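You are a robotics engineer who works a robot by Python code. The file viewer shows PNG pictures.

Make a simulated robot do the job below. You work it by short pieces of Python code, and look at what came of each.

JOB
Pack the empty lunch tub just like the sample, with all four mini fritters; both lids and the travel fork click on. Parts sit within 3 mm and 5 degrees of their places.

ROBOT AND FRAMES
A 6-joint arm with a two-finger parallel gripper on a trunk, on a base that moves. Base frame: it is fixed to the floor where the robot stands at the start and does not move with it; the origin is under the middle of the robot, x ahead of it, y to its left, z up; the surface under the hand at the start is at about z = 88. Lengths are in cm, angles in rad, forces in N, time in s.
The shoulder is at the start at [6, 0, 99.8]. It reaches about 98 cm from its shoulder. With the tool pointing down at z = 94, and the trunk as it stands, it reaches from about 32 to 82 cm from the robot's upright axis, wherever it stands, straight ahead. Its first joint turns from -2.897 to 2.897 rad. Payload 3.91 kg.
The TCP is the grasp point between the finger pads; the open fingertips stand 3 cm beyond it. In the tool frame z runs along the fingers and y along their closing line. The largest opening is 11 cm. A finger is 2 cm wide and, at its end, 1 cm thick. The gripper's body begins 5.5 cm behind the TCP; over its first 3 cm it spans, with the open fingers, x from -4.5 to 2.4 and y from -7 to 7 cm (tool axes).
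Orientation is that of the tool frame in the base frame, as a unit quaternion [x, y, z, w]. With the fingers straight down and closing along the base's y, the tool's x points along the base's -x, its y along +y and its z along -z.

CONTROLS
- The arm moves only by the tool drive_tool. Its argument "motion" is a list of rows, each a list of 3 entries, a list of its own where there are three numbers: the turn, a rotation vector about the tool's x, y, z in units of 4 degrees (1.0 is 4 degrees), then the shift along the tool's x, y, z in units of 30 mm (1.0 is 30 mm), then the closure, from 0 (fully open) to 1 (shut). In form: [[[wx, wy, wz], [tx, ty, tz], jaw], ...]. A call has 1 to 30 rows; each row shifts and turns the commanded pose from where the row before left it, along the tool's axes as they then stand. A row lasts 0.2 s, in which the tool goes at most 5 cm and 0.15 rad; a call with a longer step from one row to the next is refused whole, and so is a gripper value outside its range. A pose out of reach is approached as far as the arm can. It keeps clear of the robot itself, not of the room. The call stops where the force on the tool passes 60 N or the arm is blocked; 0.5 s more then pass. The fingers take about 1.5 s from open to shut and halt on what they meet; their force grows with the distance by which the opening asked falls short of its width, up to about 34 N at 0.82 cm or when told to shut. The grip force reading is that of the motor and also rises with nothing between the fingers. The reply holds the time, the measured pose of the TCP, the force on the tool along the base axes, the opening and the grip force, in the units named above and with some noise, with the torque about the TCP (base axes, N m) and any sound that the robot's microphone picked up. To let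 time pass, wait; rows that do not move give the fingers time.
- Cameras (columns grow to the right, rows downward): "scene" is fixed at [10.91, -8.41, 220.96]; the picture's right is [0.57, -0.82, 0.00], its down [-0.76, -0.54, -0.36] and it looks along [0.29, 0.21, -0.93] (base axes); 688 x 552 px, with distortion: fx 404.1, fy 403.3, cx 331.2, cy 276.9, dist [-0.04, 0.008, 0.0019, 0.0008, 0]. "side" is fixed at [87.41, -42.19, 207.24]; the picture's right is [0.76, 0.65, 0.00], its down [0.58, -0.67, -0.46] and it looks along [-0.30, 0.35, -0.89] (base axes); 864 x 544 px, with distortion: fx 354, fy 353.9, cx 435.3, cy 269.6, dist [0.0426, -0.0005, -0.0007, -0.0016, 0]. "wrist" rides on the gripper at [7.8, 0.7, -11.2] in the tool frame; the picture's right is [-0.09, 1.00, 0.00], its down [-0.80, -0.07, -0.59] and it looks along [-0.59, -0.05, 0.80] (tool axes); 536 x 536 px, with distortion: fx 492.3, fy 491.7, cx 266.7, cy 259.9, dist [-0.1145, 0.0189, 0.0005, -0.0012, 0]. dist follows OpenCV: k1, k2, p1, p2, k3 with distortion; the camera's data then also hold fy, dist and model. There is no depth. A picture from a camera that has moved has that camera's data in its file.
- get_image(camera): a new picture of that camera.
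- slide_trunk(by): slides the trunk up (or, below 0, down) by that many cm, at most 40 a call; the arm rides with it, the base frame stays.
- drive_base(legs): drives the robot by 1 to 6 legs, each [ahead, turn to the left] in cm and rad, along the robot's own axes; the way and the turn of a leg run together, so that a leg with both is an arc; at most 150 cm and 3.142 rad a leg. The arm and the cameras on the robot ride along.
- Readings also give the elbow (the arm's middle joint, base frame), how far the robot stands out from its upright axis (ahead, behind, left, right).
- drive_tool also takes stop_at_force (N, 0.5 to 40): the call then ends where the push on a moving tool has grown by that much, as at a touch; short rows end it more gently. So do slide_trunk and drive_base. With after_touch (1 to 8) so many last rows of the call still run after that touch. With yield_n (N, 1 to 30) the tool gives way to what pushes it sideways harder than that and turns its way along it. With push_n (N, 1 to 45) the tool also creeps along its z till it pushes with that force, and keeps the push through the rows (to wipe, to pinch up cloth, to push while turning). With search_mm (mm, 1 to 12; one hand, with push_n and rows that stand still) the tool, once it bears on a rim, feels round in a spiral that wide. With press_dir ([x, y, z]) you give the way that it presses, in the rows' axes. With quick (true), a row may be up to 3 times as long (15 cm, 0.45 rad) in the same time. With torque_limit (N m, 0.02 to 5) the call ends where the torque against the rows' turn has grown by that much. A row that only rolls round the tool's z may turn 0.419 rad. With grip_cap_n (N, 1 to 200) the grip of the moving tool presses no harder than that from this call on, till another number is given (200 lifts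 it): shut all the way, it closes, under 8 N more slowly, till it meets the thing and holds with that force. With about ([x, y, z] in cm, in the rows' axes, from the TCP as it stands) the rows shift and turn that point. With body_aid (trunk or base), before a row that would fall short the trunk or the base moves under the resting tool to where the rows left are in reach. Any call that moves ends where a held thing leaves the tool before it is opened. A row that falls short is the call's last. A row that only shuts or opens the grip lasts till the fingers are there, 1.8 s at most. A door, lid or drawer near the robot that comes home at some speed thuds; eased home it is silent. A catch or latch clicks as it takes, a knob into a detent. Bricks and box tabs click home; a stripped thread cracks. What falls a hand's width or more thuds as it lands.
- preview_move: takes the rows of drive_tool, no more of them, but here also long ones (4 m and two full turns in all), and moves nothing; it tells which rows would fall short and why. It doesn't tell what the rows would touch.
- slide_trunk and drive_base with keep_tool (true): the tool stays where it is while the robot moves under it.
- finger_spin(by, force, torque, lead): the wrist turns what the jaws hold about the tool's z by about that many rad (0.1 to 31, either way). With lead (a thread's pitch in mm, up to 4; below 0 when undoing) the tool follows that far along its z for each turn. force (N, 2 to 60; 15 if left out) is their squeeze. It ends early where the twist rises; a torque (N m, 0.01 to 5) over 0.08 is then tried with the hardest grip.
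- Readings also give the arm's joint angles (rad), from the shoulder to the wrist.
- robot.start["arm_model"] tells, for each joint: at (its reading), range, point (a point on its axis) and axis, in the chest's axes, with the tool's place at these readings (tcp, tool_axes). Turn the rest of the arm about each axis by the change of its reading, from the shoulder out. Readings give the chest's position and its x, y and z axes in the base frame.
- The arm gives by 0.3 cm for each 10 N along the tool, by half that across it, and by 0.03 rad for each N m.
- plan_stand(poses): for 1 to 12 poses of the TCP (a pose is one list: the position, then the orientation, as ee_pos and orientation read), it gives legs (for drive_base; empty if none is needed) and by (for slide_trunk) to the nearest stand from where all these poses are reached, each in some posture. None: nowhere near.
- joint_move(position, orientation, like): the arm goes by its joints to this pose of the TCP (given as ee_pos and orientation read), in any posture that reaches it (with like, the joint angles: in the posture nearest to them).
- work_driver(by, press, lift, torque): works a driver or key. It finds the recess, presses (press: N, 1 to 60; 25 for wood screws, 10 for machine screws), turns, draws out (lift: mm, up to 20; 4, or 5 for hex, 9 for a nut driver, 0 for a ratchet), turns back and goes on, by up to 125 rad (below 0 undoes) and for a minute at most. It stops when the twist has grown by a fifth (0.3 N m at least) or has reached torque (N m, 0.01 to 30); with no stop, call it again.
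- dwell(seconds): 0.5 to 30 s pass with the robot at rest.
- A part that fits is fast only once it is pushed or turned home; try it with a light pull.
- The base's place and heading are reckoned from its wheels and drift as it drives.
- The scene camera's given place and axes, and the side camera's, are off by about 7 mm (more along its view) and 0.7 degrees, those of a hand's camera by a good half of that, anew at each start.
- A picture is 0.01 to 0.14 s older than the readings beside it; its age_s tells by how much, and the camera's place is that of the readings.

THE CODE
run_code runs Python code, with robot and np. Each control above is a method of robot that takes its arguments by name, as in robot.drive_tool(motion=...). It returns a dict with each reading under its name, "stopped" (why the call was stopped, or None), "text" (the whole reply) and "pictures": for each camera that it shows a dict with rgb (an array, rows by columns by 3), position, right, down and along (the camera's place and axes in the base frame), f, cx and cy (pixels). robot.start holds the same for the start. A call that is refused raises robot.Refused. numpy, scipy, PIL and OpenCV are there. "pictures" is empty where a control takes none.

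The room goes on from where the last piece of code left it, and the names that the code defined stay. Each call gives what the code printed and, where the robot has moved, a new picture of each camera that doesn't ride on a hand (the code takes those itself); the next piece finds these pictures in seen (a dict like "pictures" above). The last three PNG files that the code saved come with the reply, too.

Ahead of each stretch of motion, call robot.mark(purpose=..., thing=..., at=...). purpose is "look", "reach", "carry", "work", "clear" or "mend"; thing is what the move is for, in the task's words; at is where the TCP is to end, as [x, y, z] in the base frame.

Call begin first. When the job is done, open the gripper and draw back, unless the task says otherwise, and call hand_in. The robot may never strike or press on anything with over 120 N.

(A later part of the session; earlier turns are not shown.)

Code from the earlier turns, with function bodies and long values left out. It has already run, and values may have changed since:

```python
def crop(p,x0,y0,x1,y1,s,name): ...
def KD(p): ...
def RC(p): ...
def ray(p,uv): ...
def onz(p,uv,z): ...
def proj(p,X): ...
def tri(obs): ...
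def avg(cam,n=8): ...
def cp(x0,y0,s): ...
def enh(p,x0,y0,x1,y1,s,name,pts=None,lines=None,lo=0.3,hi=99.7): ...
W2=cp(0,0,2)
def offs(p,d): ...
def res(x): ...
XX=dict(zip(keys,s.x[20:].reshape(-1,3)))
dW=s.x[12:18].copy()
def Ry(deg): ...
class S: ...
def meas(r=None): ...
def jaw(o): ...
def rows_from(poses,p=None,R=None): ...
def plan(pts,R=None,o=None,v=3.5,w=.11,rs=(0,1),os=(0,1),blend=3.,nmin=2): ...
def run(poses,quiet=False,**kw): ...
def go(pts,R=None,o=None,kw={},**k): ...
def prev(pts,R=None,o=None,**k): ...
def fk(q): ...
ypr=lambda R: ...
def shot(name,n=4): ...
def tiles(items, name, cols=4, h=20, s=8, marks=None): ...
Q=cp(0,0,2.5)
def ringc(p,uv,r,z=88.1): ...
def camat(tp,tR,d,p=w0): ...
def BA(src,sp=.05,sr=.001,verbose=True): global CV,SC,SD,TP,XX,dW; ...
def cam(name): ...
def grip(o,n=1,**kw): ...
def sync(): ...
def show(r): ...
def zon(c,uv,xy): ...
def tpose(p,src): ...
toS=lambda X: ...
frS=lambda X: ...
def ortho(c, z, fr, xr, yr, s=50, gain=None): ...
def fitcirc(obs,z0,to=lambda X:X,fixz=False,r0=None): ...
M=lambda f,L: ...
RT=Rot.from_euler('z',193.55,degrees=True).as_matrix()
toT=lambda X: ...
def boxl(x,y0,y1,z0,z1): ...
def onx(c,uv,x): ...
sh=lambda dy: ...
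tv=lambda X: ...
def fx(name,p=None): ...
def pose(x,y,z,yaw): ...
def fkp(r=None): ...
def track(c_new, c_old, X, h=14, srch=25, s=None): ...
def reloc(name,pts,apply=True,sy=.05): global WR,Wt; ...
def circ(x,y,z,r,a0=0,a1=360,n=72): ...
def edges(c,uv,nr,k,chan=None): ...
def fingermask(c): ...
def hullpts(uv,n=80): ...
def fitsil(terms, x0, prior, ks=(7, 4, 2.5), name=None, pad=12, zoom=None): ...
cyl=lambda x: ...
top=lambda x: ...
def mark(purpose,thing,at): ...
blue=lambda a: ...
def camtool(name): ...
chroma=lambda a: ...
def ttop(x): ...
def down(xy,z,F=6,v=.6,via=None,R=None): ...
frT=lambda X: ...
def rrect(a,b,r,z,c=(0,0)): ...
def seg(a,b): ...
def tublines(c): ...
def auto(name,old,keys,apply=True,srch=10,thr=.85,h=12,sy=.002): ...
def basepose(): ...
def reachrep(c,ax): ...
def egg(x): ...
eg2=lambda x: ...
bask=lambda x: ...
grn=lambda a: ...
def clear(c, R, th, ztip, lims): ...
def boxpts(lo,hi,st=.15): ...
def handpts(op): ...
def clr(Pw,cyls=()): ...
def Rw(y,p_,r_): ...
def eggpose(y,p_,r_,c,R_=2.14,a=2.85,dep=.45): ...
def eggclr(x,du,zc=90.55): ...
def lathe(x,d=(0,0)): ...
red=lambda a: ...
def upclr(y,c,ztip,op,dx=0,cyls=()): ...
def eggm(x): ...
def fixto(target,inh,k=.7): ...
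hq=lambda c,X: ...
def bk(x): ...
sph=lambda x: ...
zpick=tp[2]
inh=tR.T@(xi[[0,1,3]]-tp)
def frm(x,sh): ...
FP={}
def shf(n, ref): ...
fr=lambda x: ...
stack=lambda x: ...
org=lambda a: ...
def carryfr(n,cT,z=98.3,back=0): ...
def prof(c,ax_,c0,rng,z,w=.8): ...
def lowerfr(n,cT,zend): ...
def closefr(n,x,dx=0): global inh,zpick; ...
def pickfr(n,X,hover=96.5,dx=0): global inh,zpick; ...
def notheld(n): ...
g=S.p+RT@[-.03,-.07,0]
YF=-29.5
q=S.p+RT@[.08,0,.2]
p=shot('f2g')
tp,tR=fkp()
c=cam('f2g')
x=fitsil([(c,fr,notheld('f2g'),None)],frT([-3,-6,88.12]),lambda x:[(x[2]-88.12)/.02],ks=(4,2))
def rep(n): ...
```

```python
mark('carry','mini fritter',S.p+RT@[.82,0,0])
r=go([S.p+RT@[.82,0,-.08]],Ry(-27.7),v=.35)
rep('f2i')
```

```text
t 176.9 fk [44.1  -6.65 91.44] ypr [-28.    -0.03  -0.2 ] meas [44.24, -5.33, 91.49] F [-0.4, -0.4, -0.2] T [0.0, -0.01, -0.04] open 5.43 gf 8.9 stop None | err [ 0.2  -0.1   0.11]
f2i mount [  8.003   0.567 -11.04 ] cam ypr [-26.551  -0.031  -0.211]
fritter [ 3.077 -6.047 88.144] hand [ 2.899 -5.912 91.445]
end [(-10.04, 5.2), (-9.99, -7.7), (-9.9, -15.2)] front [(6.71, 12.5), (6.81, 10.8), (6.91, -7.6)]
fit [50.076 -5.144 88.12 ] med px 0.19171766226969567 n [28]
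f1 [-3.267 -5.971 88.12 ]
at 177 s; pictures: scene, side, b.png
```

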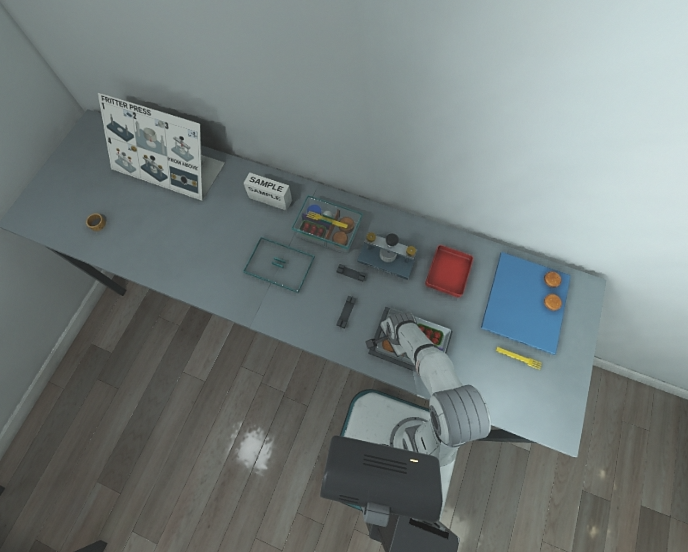

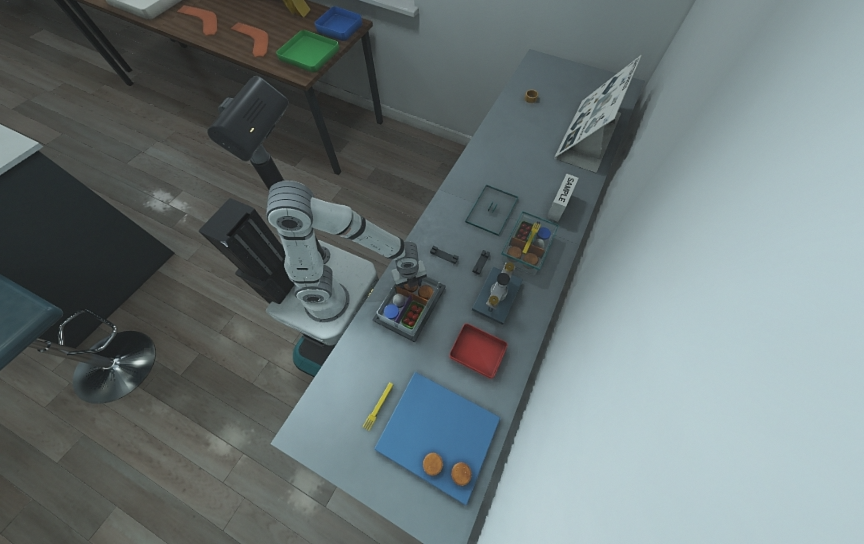

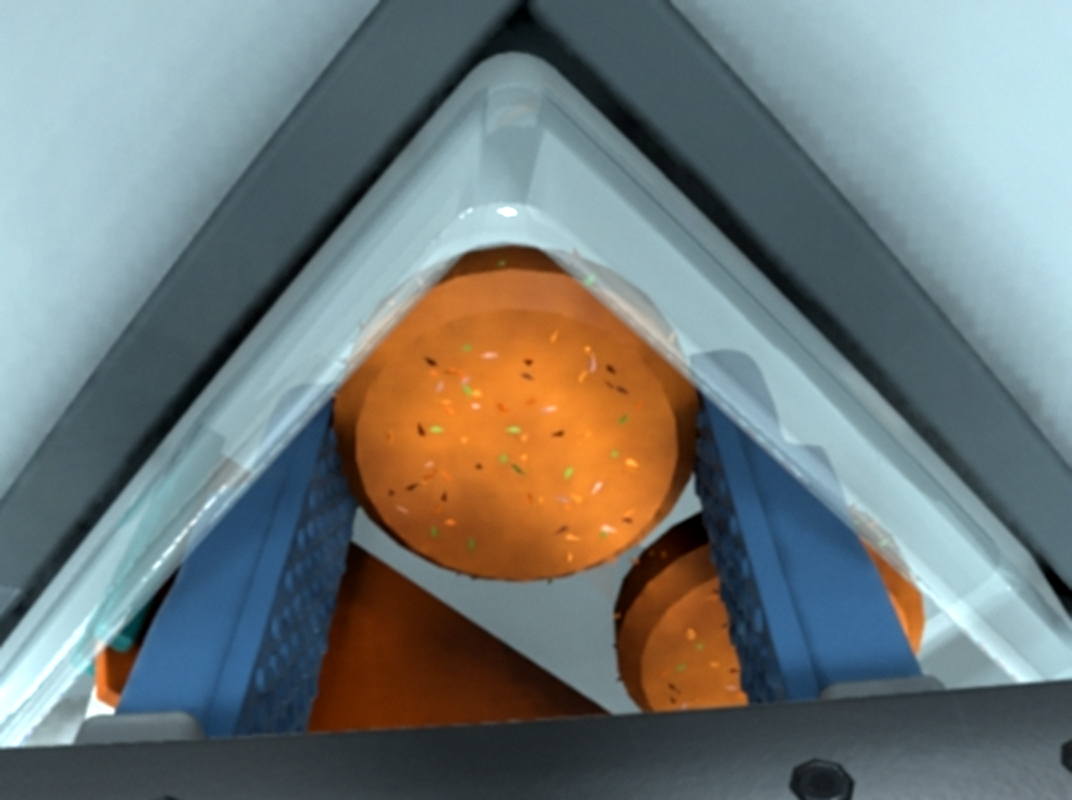

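```python
mark('clear','mini fritter',S.p+[0,0,7])
r=grip(5.75,2)
r=go([S.p+[0,0,7.5]],v=1.3)
p=shot('f2j'); c=cam('f2j'); CV['f2j']=c
print('end',prof(c,1,-10.1,(0,5),94.35,.4),'front',prof(c,0,6.8,(-8,-4),94.35,.4),'orange',prof(c,1,-1.78,(-4,2),93.76,.5),'back',prof(c,0,-6.85,(-9.3,-8),94.35,.4))
for v_ in (3.15,-3.2): print(toT(fitsil([(c,fr,None,None)],frT([v_,-6.05,88.12]),lambda x:[(x[2]-88.12)/.03],ks=(5,2))))
enh(p,0,0,536,400,2,'b.png',lines=[hq(c,fr(frT([v_,-6.085,88.12]))) for v_ in(3.2,-3.2)])
```

```text
t 177.5 fk [44.12 -6.61 91.44] ypr [-28.    -0.05  -0.09] meas [44.24, -5.32, 91.47] F [0.0, 0.0, 0.0] T [-0.01, 0.03, -0.02] open 5.74 gf 0.0 stop None | err [ 0.23 -0.06  0.1 ]
    mean force [0.62, 0.2, 0.0]
t 179.6 fk [44.03 -6.63 99.03] ypr [-27.96  -0.07  -0.1 ] meas [44.25, -5.29, 98.99] F [-0.8, 0.6, -0.1] T [0.0, -0.04, 0.06] open 5.74 gf 0.0 stop None | err [ 0.14 -0.09  0.19]
f2j mount [  7.941   0.553 -11.07 ] cam ypr [-26.561   0.004  -0.202]
end [(-10.46, 4.9), (-10.34, 2.6), (-10.18, 3.8), (-10.06, 2.2), (-9.96, -8.2)] front [(6.58, 2.6), (6.77, 9.2), (6.93, -4.4), (7.02, -3.3)] orange [(-1.88, 8.5), (-1.57, -13.1), (-1.37, -3.6)] back [(-6.91, 1.9), (-6.71, -2.3)]
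fit [43.888 -6.554 88.09 ] med px 0.22431618852149882 n [80]
[ 3.079 -6.05  88.09 ]
fit [50.049 -5.137 88.105] med px 0.18205045669967035 n [62]
[-3.242 -5.985 88.105]
at 180 s; pictures: scene, side, b.png
```

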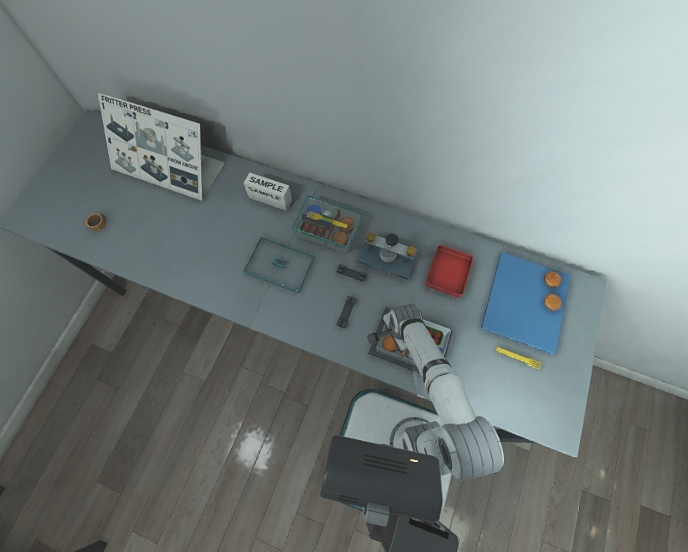

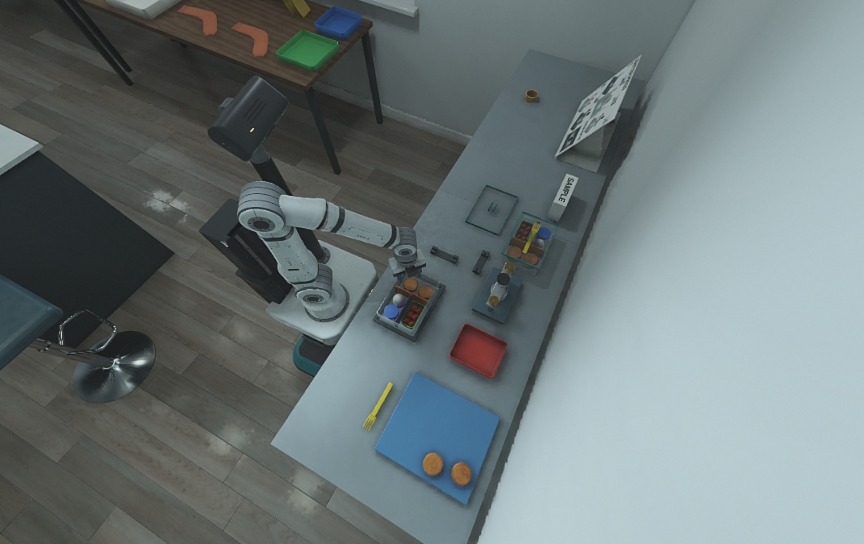

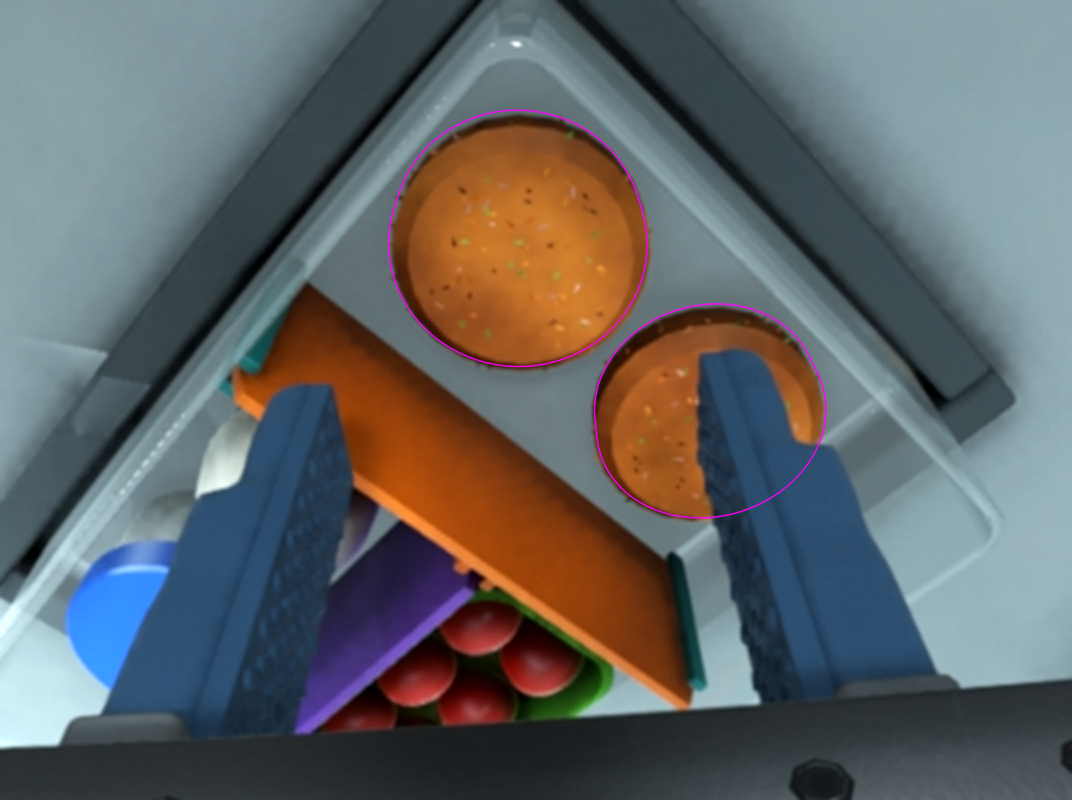

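```python
YF=-30.2; S.R=Ry(-27.9)
x=pickfr('f4',XX['f4']+[-.4,-.1,0],dx=.28,hover=96.3)
if abs(inh[:2]-[.28,0]).max()<.4 and 3.05<inh[2]<3.8 and closefr('f4',x,.28):
    carryfr('f4',(3.05,-6.14),back=3)
    c=cam('f4d'); print('end',prof(c,1,-10.1,(0,5),94.35,.4),'front',prof(c,0,6.8,(-8,-4),94.35,.4),'orange',prof(c,1,-1.78,(-4,-1),93.76,.5))
    tp,tR=fkp(); print('hand',toT(tp),'cmd',toT(S.p))
```

```text
t 183.5 fk [ 95.55 -40.87  96.44] ypr [-29.93   0.33  -0.01] meas [96.7, -38.26, 96.4] F [0.4, -0.2, -0.7] T [-0.01, 0.04, -0.02] open 7.23 gf 0.0 stop None | err [0.21 0.03 0.14]
f4a mount [  7.986   0.67  -11.11 ] cam ypr [-28.527   0.324  -0.088]
fit [ 95.116 -40.732  88.979] med px 0.22996274320857424 n [77]
t 184.9 fk [ 95.3  -40.97  92.32] ypr [-30.06   0.33  -0.02] meas [96.53, -38.28, 92.42] F [-0.1, 0.2, 0.1] T [-0.03, -0.02, 0.03] open 7.23 gf 0.0 stop None | err [ 0.15 -0.07 -0.03]
f4b mount [  8.      0.533 -11.03 ] cam ypr [-28.533   0.309  -0.014]
fit [ 95.085 -40.826  88.91 ] med px 0.23725346517784374 n [79]
in hand [0.24  0.021 3.409]
t 186.8 fk [ 95.36 -40.92  92.27] ypr [-30.07   0.1   -0.16] meas [96.55, -38.24, 92.37] F [0.0, -0.1, -0.4] T [0.03, 0.01, 0.02] open 5.5 gf 8.9 stop None | err [ 0.16 -0.01 -0.08]
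    mean force [0.23, 0.02, -0.07]
f4c mount [  8.036   0.563 -11.11 ] cam ypr [-28.561   0.057  -0.181]
fit [ 95.067 -40.772  88.946] med px 0.18519822930255714 n [59]
in hand [ 0.32  -0.005  3.325]
t 191.7 fk [44.25 -6.67 98.43] ypr [-30.04   0.03  -0.18] meas [44.43, -5.32, 98.4] F [0.6, 0.5, -0.3] T [0.0, -0.03, -0.03] open 5.5 gf 9.1 stop None | err [ 0.07 -0.05  0.13]
f4d mount [  7.821   0.548 -11.255] cam ypr [-28.517   0.006  -0.301]
end [(-10.48, 4.5), (-10.39, 3.6), (-10.17, 4.5), (-9.96, -8.6), (-9.74, -4.1)] front [(6.45, -1.1), (6.52, 2.3), (6.81, 6.4), (6.98, -6.5)] orange [(-1.88, 9.8), (-1.58, -10.1), (-1.44, -7.6)]
hand [ 2.758 -5.854 98.435] cmd [ 2.815 -5.922 98.3  ]
at 192 s; pictures: scene, side, a.png, b.png
```

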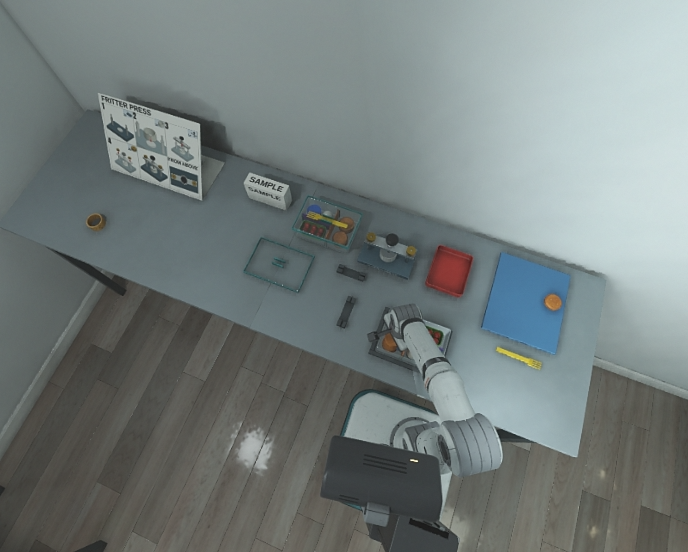

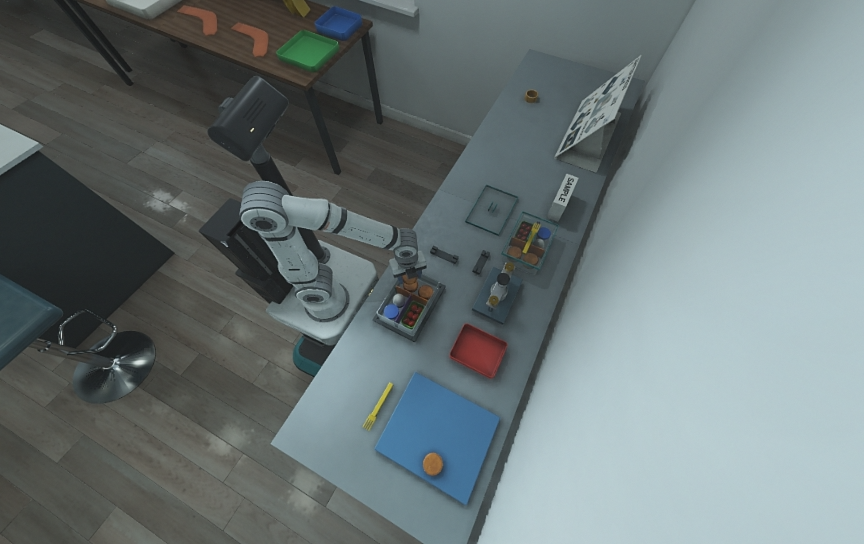

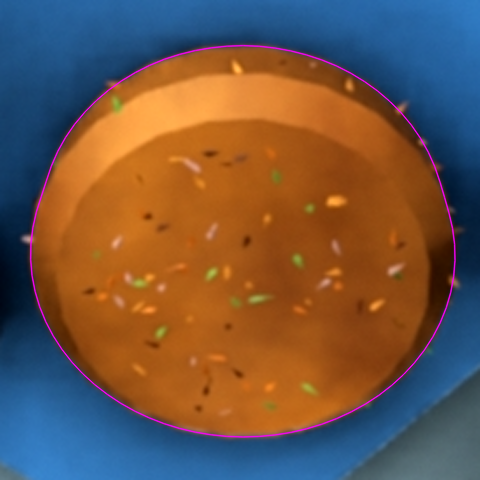

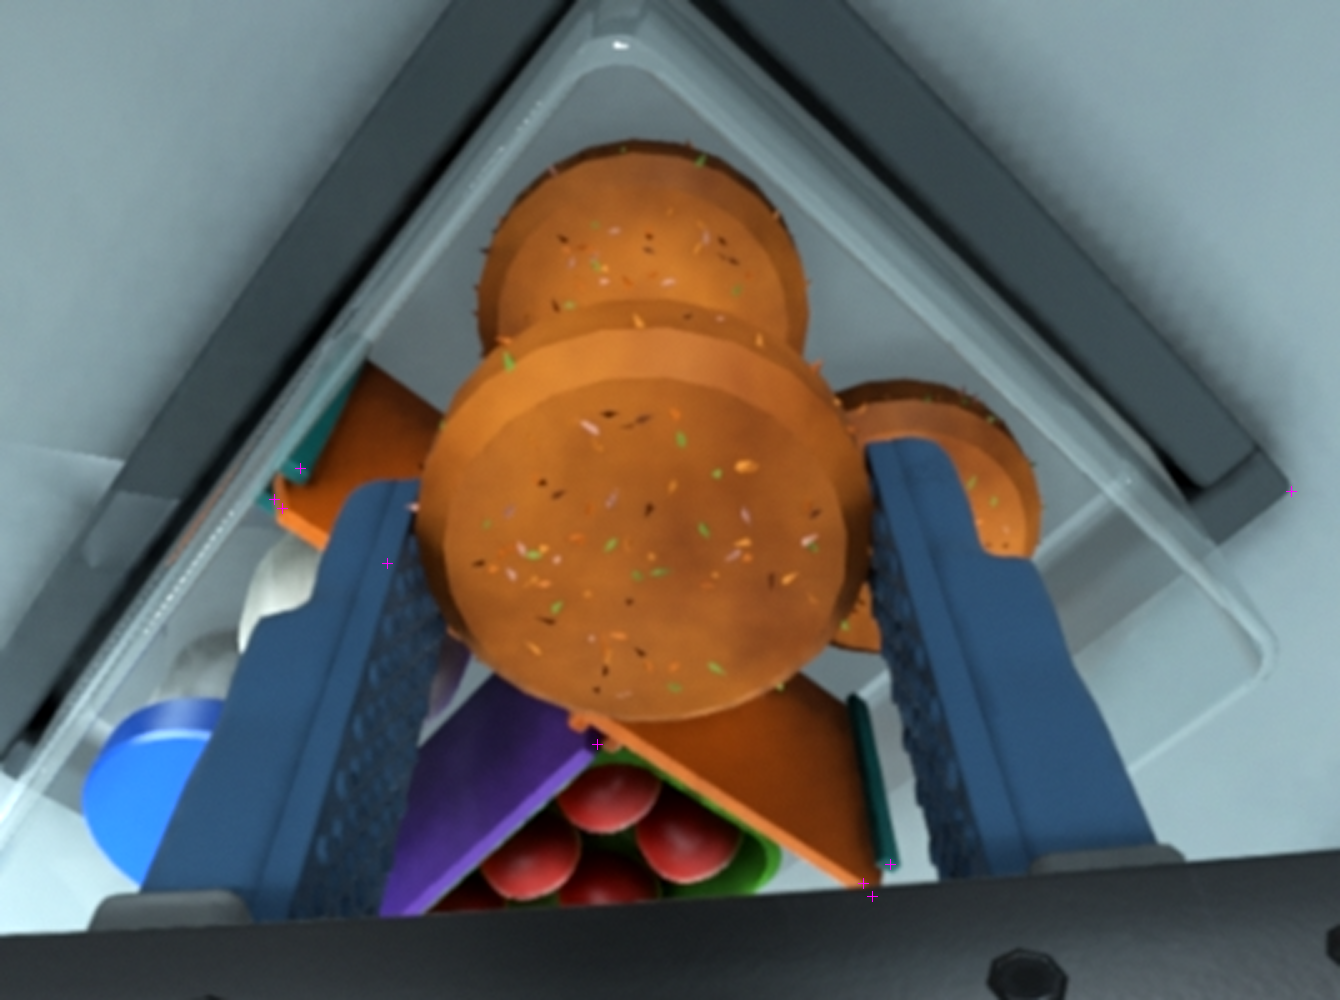

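```python
g=S.p+RT@[.12,-.07,0]
r=down(g,93.65,F=3,v=.55,via=[g[0],g[1],S.p[2]-.4])
if not r['stopped']:
    g=S.p+RT@[.13,.02,0]; r=down(g,92.9,F=3,v=.2,via=[g[0],g[1],93.5],R=Ry(-28))
rep('f4e')
```

```text
t 194.3 fk [44.1  -6.75 93.85] ypr [-30.07   0.09  -0.06] meas [44.29, -5.34, 93.72] F [-0.9, 0.0, 0.0] T [-0.03, -0.01, 0.02] open 5.5 gf 8.9 stop None | err [ 0.06 -0.17  0.2 ]
t 196.2 fk [44.06 -6.79 93.22] ypr [-28.01   0.09  -0.05] meas [44.3, -5.47, 93.08] F [-0.3, -0.2, 0.4] T [0.05, 0.02, 0.03] open 5.5 gf 8.6 stop stopped in row 6: the force on the tool changed by as much as was asked; the commanded pose now lies on the row's line, as far along as the tool got | err [ 0.14 -0.17  0.32]
    stopped in row 6 the force on the tool changed by as much as was asked; the commanded pose now lies on the row's line, as far along as the tool got
f4e mount [  8.002   0.55  -11.174] cam ypr [-26.443   0.076  -0.276]
fritter [ 3.215 -5.986 89.892] hand [ 2.966 -5.776 93.216]
end [(-10.15, 5.4), (-10.02, 3.8), (-9.92, -14.0), (-9.87, -11.9)] front [(6.61, -3.8), (6.74, 13.7), (6.91, -6.6)]
fit [50.081 -5.154 88.129] med px 0.2379483897501018 n [31]
f1 [-3.269 -5.961 88.129]
at 196 s; pictures: scene, side, b.png
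```

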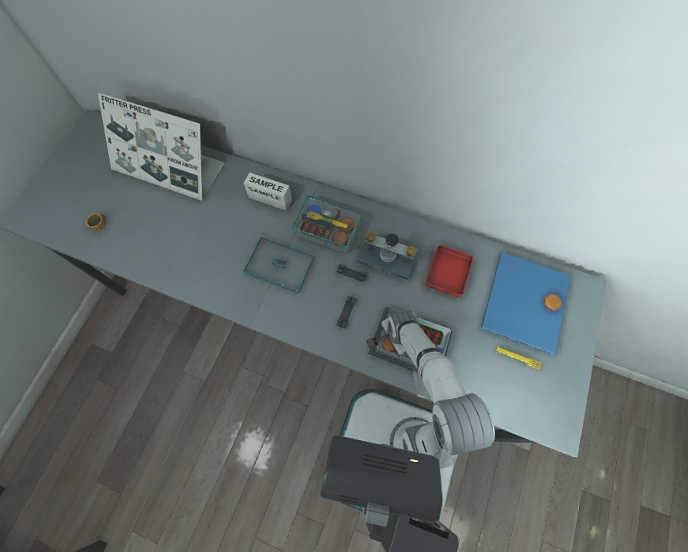

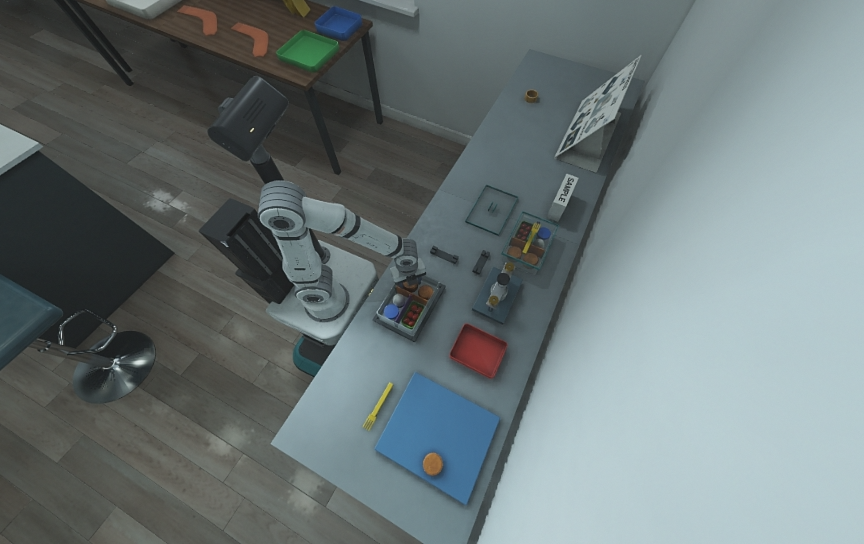

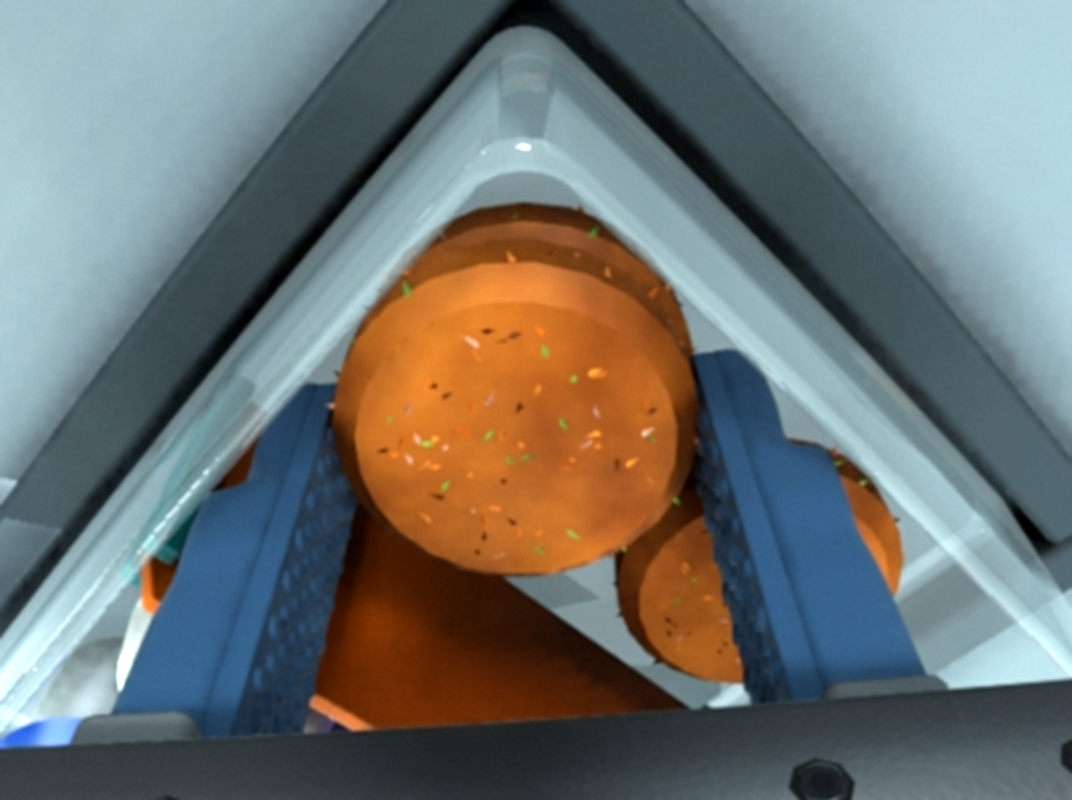

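```python
mark('clear','mini fritter',S.p+[0,0,6])
q=S.p+RT@[-.04,-.07,0]
r=run([(S.p,S.R,5.81),(q,S.R,5.81)])
r=go([S.p+[0,0,5.8]],v=1.3)
p=shot('f4f'); c=cam('f4f')
print('end',prof(c,1,-10.1,(0,5),94.35,.4),'front',prof(c,0,6.8,(-8,-4),94.35,.4))
X=frT([3.15,-6.05,88.12]); x=fitsil([(c,stack,None,None)],[X[0],X[1],88.1,X[0],X[1]],lambda x:[(x[2]-88.12)/.03],ks=(4,2)); print(toT(x[:3]),toT([x[3],x[4],0]))
YF=57.3
x=pickfr('f3',FP['f3']+[-.15,-.15,0],dx=-.33)
if abs(inh[:2]-[-.33,0]).max()<.4 and 3.05<inh[2]<3.8 and closefr('f3',x,-.33):
    carryfr('f3',(-3.05,-6.14))
    c=cam('f3d'); tp,tR=fkp(); print('hand',toT(tp),'cmd',toT(S.p))
```

```text
t 196.8 fk [44.01 -6.75 93.16] ypr [-27.95   0.11  -0.17] meas [44.4, -5.44, 93.15] F [0.2, 0.9, 1.1] T [-0.02, 0.01, -0.02] open 5.77 gf 0.1 stop None | err [ 0.06 -0.2  -0.01]
t 198.5 fk [43.96 -6.79 99.07] ypr [-27.94   0.14  -0.21] meas [44.15, -5.43, 99.08] F [0.6, 0.2, 0.1] T [0.0, 0.0, 0.02] open 5.79 gf 0.1 stop None | err [ 0.02 -0.25  0.1 ]
f4f mount [  7.811   0.653 -11.125] cam ypr [-26.574   0.106  -0.279]
end [(-10.4, 4.4), (-10.26, 2.9), (-10.13, 3.9), (-10.01, 2.3), (-9.91, -8.4)] front [(6.67, 2.8), (6.85, 9.5), (7.01, -4.5), (7.11, -3.6)]
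fit [43.8   -6.63  88.078 43.655 -6.682] med px 0.24615472710826225 n [70]
[ 3.182 -5.997 88.078] [ 3.336 -5.981  0.   ]
t 202.2 fk [ 87.3  -44.56  96.53] ypr [57.51  0.18  0.46] meas [88.59, -42.18, 96.59] F [0.1, -0.6, 0.1] T [-0.02, 0.01, -0.01] open 7.18 gf 0.1 stop None | err [ 0.15 -0.08  0.03]
f3a mount [  8.014   0.983 -10.929] cam ypr [58.878  0.142  0.362]
fit [ 87.346 -44.067  88.975] med px 0.23077917988261243 n [80]
t 203.7 fk [ 87.2  -44.41  92.31] ypr [57.34  0.15  0.4 ] meas [88.32, -41.94, 92.34] F [0.0, -0.4, 0.6] T [0.01, -0.01, 0.03] open 7.18 gf 0.1 stop None | err [ 0.18 -0.15 -0.04]
f3b mount [  7.934   0.775 -11.095] cam ypr [58.812  0.119  0.278]
fit [ 87.391 -44.045  88.91 ] med px 0.2401022706666538 n [80]
in hand [-0.421  0.008  3.404]
t 205.4 fk [ 87.26 -44.38  92.29] ypr [57.33  0.25  0.36] meas [88.49, -42.01, 92.25] F [0.3, -0.6, 0.0] T [0.01, 0.03, -0.01] open 5.47 gf 8.6 stop None | err [ 0.2  -0.2  -0.06]
    mean force [0.21, -0.18, -0.1]
f3c mount [  7.784   0.878 -11.105] cam ypr [58.833  0.257  0.357]
fit [ 87.42  -44.118  88.911] med px 0.18173971090743635 n [58]
in hand [-0.323 -0.009  3.379]
t 210.1 fk [49.64 -5.52 98.35] ypr [57.32  0.27  0.16] meas [49.82, -4.01, 98.47] F [0.5, -0.2, -0.2] T [0.01, -0.01, -0.03] open 5.47 gf 8.3 stop None | err [-0.   -0.23  0.05]
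f3d mount [  7.895   0.797 -11.121] cam ypr [58.809  0.191  0.137]
hand [-2.755 -5.705 98.349] cmd [-2.81  -5.923 98.3  ]
at 210 s; pictures: scene, side, a.png, b.png
```

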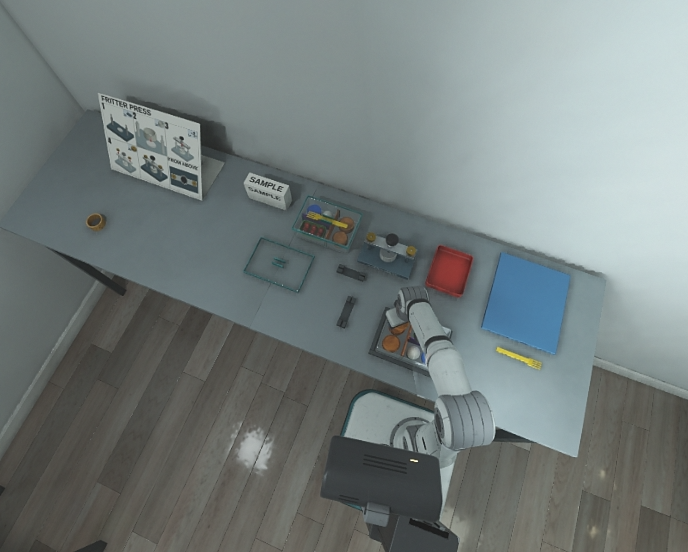

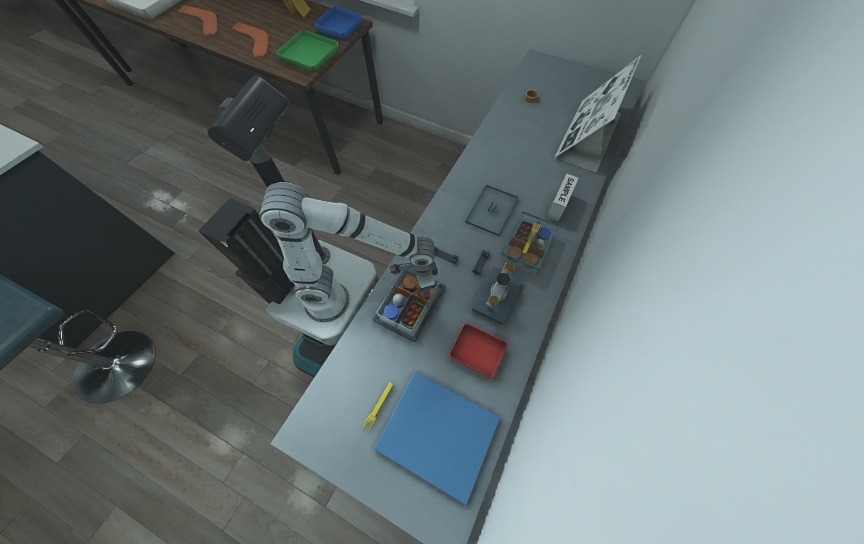

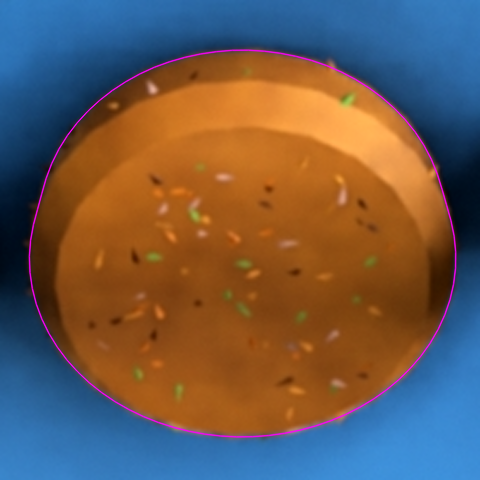

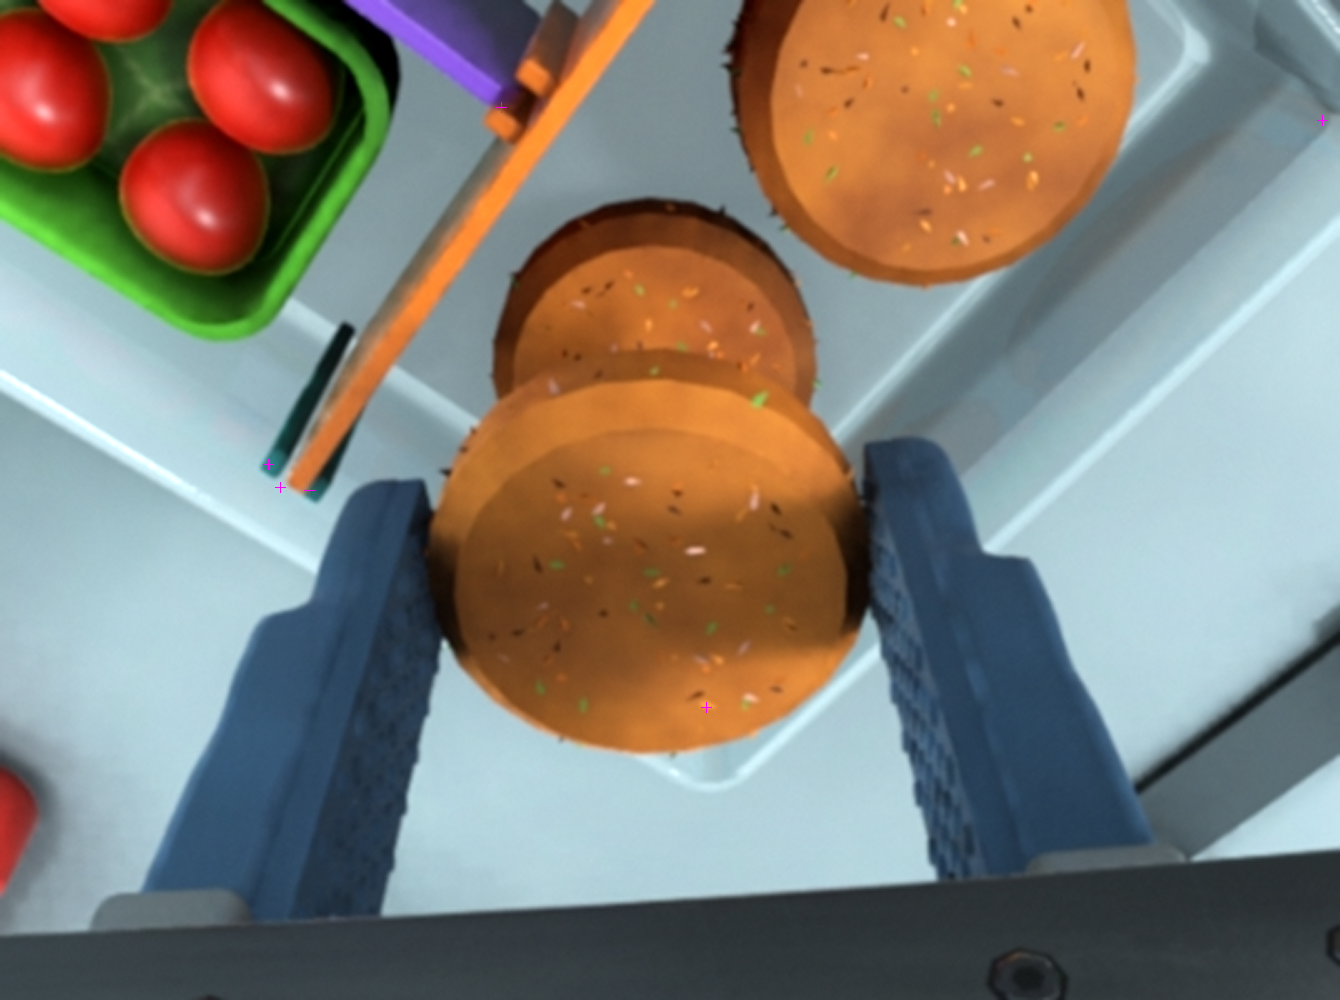

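```python
def rep2(n):
    c=cam(n); tp,tR=fkp()
    print('end',prof(c,1,-10.1,(0,4),94.35,.4),'back',prof(c,0,-6.85,(-1.5,3),94.35,.4),'orange',prof(c,1,-1.78,(-5,-1),93.76,.5))
    print('hand',toT(tp),'fritter',toT(tp+tR@inh),'cmd',toT(S.p))
rep2('f3d'); print('ribs',toT(onz(c,Q(271,470),93.14)),toT(onz(c,Q(314,494),93.14)))
x=fitsil([(c,fr,notheld('f3d'),None)],frT([-3.25,-6,88.12]),lambda x:[(x[2]-88.12)/.02],ks=(5,2)); print('f1',toT(x))
```

```text
end [(-10.21, 3.5), (-10.0, -5.0)] back [(-7.05, 3.5), (-6.87, 6.6), (-6.75, 6.3), (-6.69, 5.3), (-6.61, -8.1)] orange [(-2.03, 0.5), (-1.73, -2.6), (-1.47, 3.2)]
hand [-2.755 -5.705 98.349] fritter [-2.977 -5.917 94.969] cmd [-2.81  -5.923 98.3  ]
ribs [-6.483 -1.549 93.14 ] [-6.445 -2.258 93.14 ]
fit [49.889 -5.073 88.112] med px 0.1456033182692238 n [45]
f1 [-3.102 -6.084 88.112]
at 210 s; pictures: none, as the robot has not moved
```

```python
g=S.p+RT@[-.05,-.33,0]
r=down(g,93.7,F=3,v=.55,via=[g[0],g[1],S.p[2]-.4]); p=shot('f3e'); rep2('f3e')
if not r['stopped']:
    g=S.p+RT@[-.14,.0,0]; r=down(g,92.9,F=3,v=.2,via=[g[0],g[1],93.55],R=Ry(55.2)); p=shot('f3f'); rep2('f3f')
enh(p,0,0,536,400,2,'b.png',pts=[proj(camat(*fkp(),dW),XX[k]) for k in ['ribB1','ribB2']])
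```

```text
t 212.6 fk [49.75 -5.03 94.71] ypr [57.39  0.07  0.02] meas [49.9, -3.65, 94.74] F [-0.2, -0.6, 1.2] T [-0.04, -0.07, -0.04] open 5.47 gf 8.3 stop stopped in row 10: the force on the tool changed by as much as was asked; the commanded pose now lies on the row's line, as far along as the tool got | err [ 0.13 -0.07  1.01]
    stopped in row 10 the force on the tool changed by as much as was asked; the commanded pose now lies on the row's line, as far along as the tool got
f3e mount [  7.872   0.718 -10.971] cam ypr [58.865  0.187 -0.055]
end [(-10.48, 5.0), (-10.33, 5.3), (-10.18, 4.8), (-10.07, -3.7), (-10.02, 3.4), (-9.86, 4.4)] back [(-7.18, 4.1), (-6.98, 2.8), (-6.86, 5.7), (-6.8, 2.8), (-6.72, -3.3), (-6.57, 5.0)] orange [(-2.11, 10.5), (-1.82, -3.0), (-1.64, -4.8), (-1.56, -5.3), (-1.38, 12.4)]
hand [-2.974 -6.158 94.707] fritter [-3.21  -6.373 91.328] cmd [-2.86  -6.253 94.657]
at 213 s; pictures: scene, side, b.png
```

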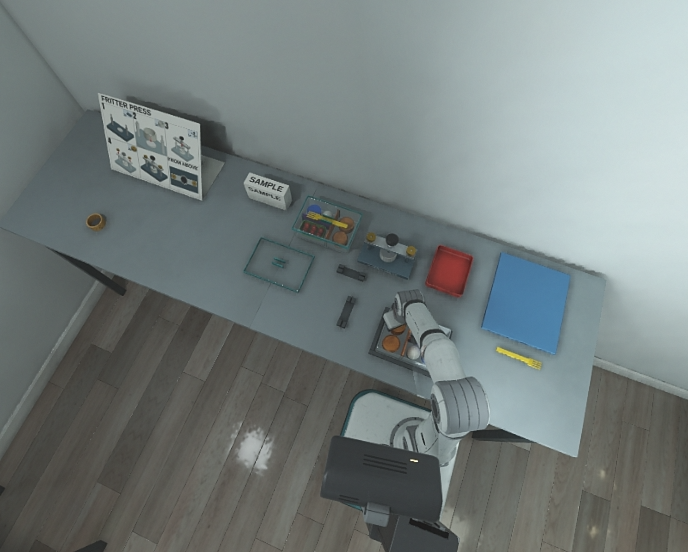

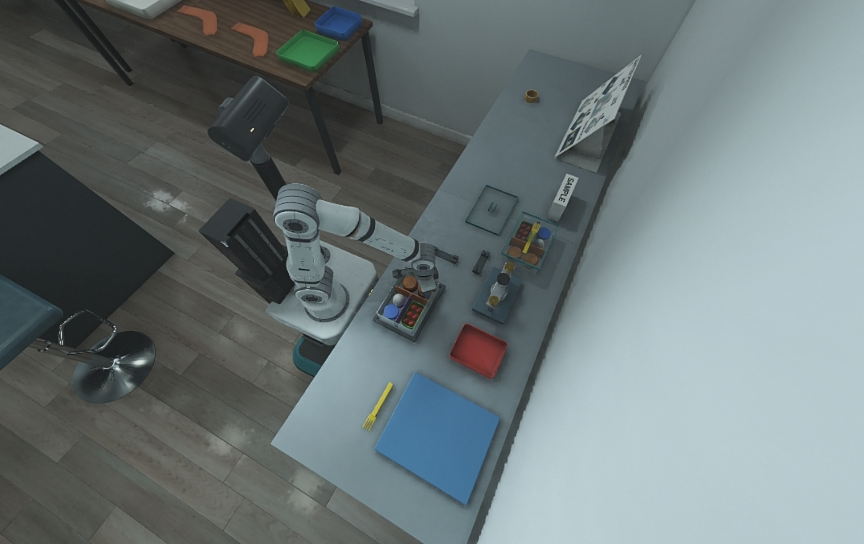

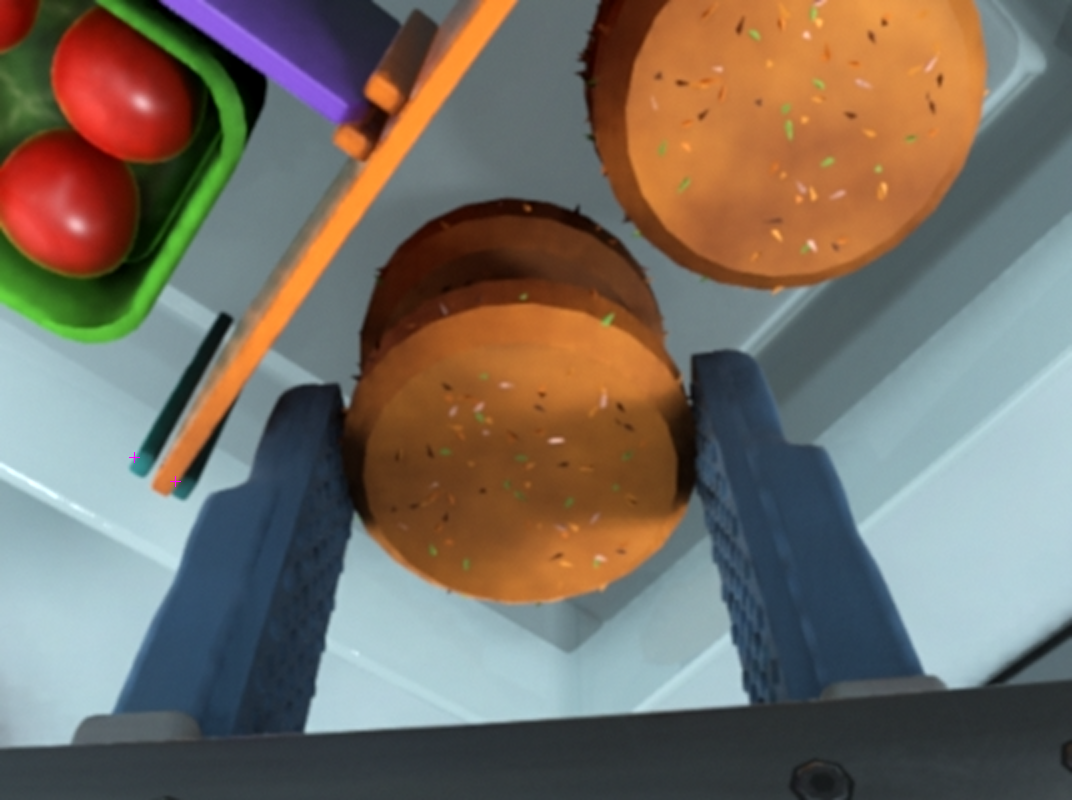

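```python
c=cam('f3e'); print('ribs',toT(onz(c,W2(141,468),93.14)),toT(onz(c,W2(181,492),93.14)))
reloc('f3e',[(XX['ribB1'],W2(141,468)),(XX['ribB2'],W2(181,492))],sy=.0005)
q=S.p+RT@[.09,0,.2]; r=run([(q,Ry(56),0)]*2)
r=down(q,93.7,F=3,v=.35)
p=shot('f3g'); RB=(XX['ribB1']+XX['ribB2'])/2; auto('f3g','f3e',[RB,'pi_o'],sy=.0005); rep2('f3g')
```

```text
ribs [-6.544 -1.633 93.14 ] [-6.565 -2.331 93.14 ]
reloc d [-0.086 -0.193  0.001] deg [-0.001 -0.     0.   ] res [[-0.2, 0.3], [0.2, -0.3]]
t 213.3 fk [49.49 -5.27 94.83] ypr [56.02  0.19  0.04] meas [49.77, -3.54, 94.96] F [-0.1, -0.1, 0.0] T [0.0, 0.01, 0.03] open 5.47 gf 8.9 stop None | err [ 0.05 -0.09 -0.03]
t 214.4 fk [49.47 -5.26 94.68] ypr [56.05  0.17  0.12] meas [49.73, -3.58, 94.58] F [0.0, 0.2, 0.4] T [0.03, 0.06, -0.04] open 5.47 gf 8.2 stop stopped in row 3: the force on the tool changed by as much as was asked; the commanded pose now lies on the row's line, as far along as the tool got | err [ 0.03 -0.08  0.98]
    stopped in row 3 the force on the tool changed by as much as was asked; the commanded pose now lies on the row's line, as far along as the tool got
f3g mount [  7.864   0.762 -11.151] cam ypr [57.518  0.109  0.059]
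reloc d [0.065 0.047 0.007] deg [ 0.001 -0.     0.003] res [[0.2, 0.1], [-0.2, -0.1]]
end [(-10.41, 5.0), (-10.27, 4.7), (-10.11, 5.4), (-10.04, 1.6), (-9.98, 3.1), (-9.94, -3.7), (-9.89, -4.3), (-9.82, 3.9)] back [(-7.05, 4.0), (-6.83, 2.8), (-6.71, 5.7), (-6.66, 2.7), (-6.57, -3.3)] orange [(-1.94, 13.1), (-1.64, -2.6), (-1.46, -8.3)]
hand [-2.724 -6.029 94.677] fritter [-2.956 -6.239 91.298] cmd [-2.715 -6.116 94.627]
at 214 s; pictures: scene, side
```

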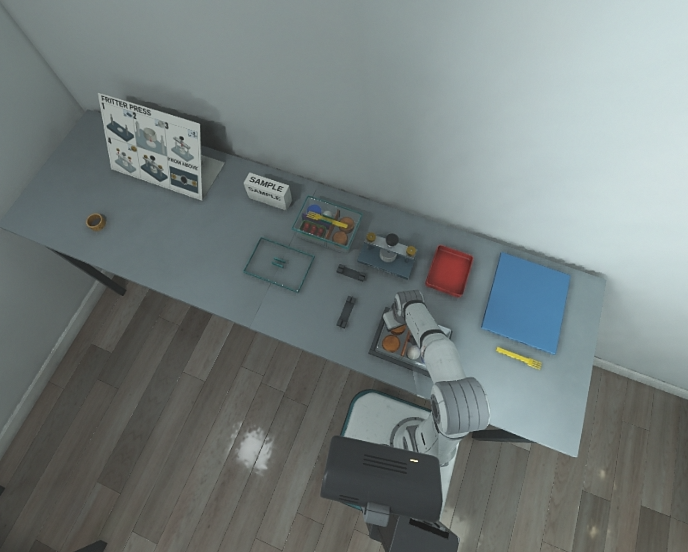

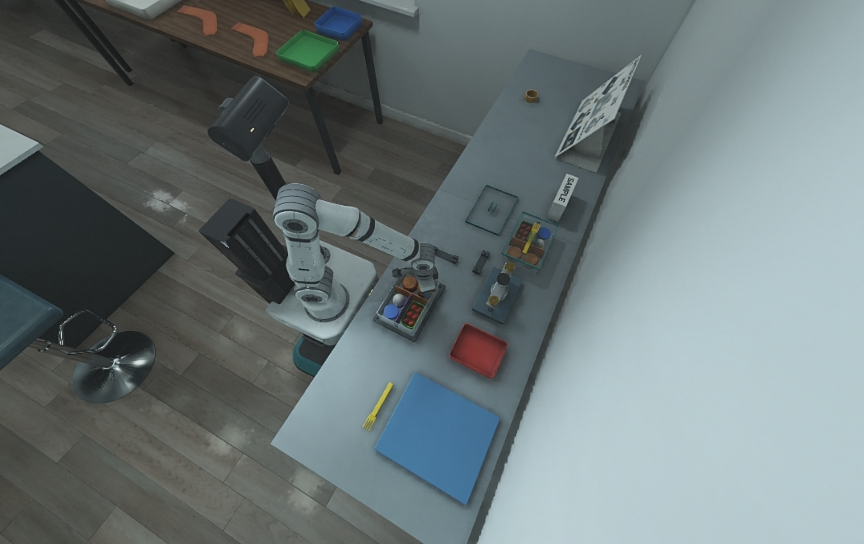

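```python
q=S.p+RT@[.02,.09,.2]; r=run([(q,Ry(57.5),0)]*2)
r=down(q,93.65,F=3,v=.35)
p=shot('f3h'); auto('f3h','f3e',[RB,'pi_o'],sy=.0005); rep2('f3h')
```

```text
t 214.9 fk [49.55 -5.39 94.92] ypr [57.6   0.17  0.12] meas [49.83, -3.75, 94.85] F [0.5, 0.4, -0.7] T [0.01, -0.01, -0.03] open 5.47 gf 8.6 stop None | err [ 0.05 -0.16  0.09]
t 216.3 fk [49.55 -5.4  93.77] ypr [57.54  0.11  0.11] meas [49.68, -3.65, 93.66] F [0.2, 0.3, -0.7] T [0.03, 0.0, 0.0] open 5.47 gf 7.8 stop None | err [ 0.04 -0.17  0.12]
f3h mount [  8.013   0.666 -11.251] cam ypr [59.044  0.146  0.004]
reloc d [-0.037 -0.006 -0.055] deg [ 0.     0.005 -0.001] res [[-0.0, -0.2], [0.0, 0.1]]
end [(-10.38, 4.9), (-10.21, 4.9), (-10.06, 5.8), (-9.99, -2.6), (-9.93, -3.5), (-9.89, 2.9), (-9.75, 4.4)] back [(-7.17, 4.4), (-6.88, 2.0), (-6.86, 7.1), (-6.54, 4.9)] orange [(-2.2, 7.3), (-2.05, -4.3), (-1.95, 8.3), (-1.66, -2.1), (-1.47, -6.3), (-1.32, -4.7)]
hand [-2.66  -5.849 93.769] fritter [-2.89  -6.067 90.39 ] cmd [-2.658 -6.029 93.65 ]
at 216 s; pictures: scene, side
```

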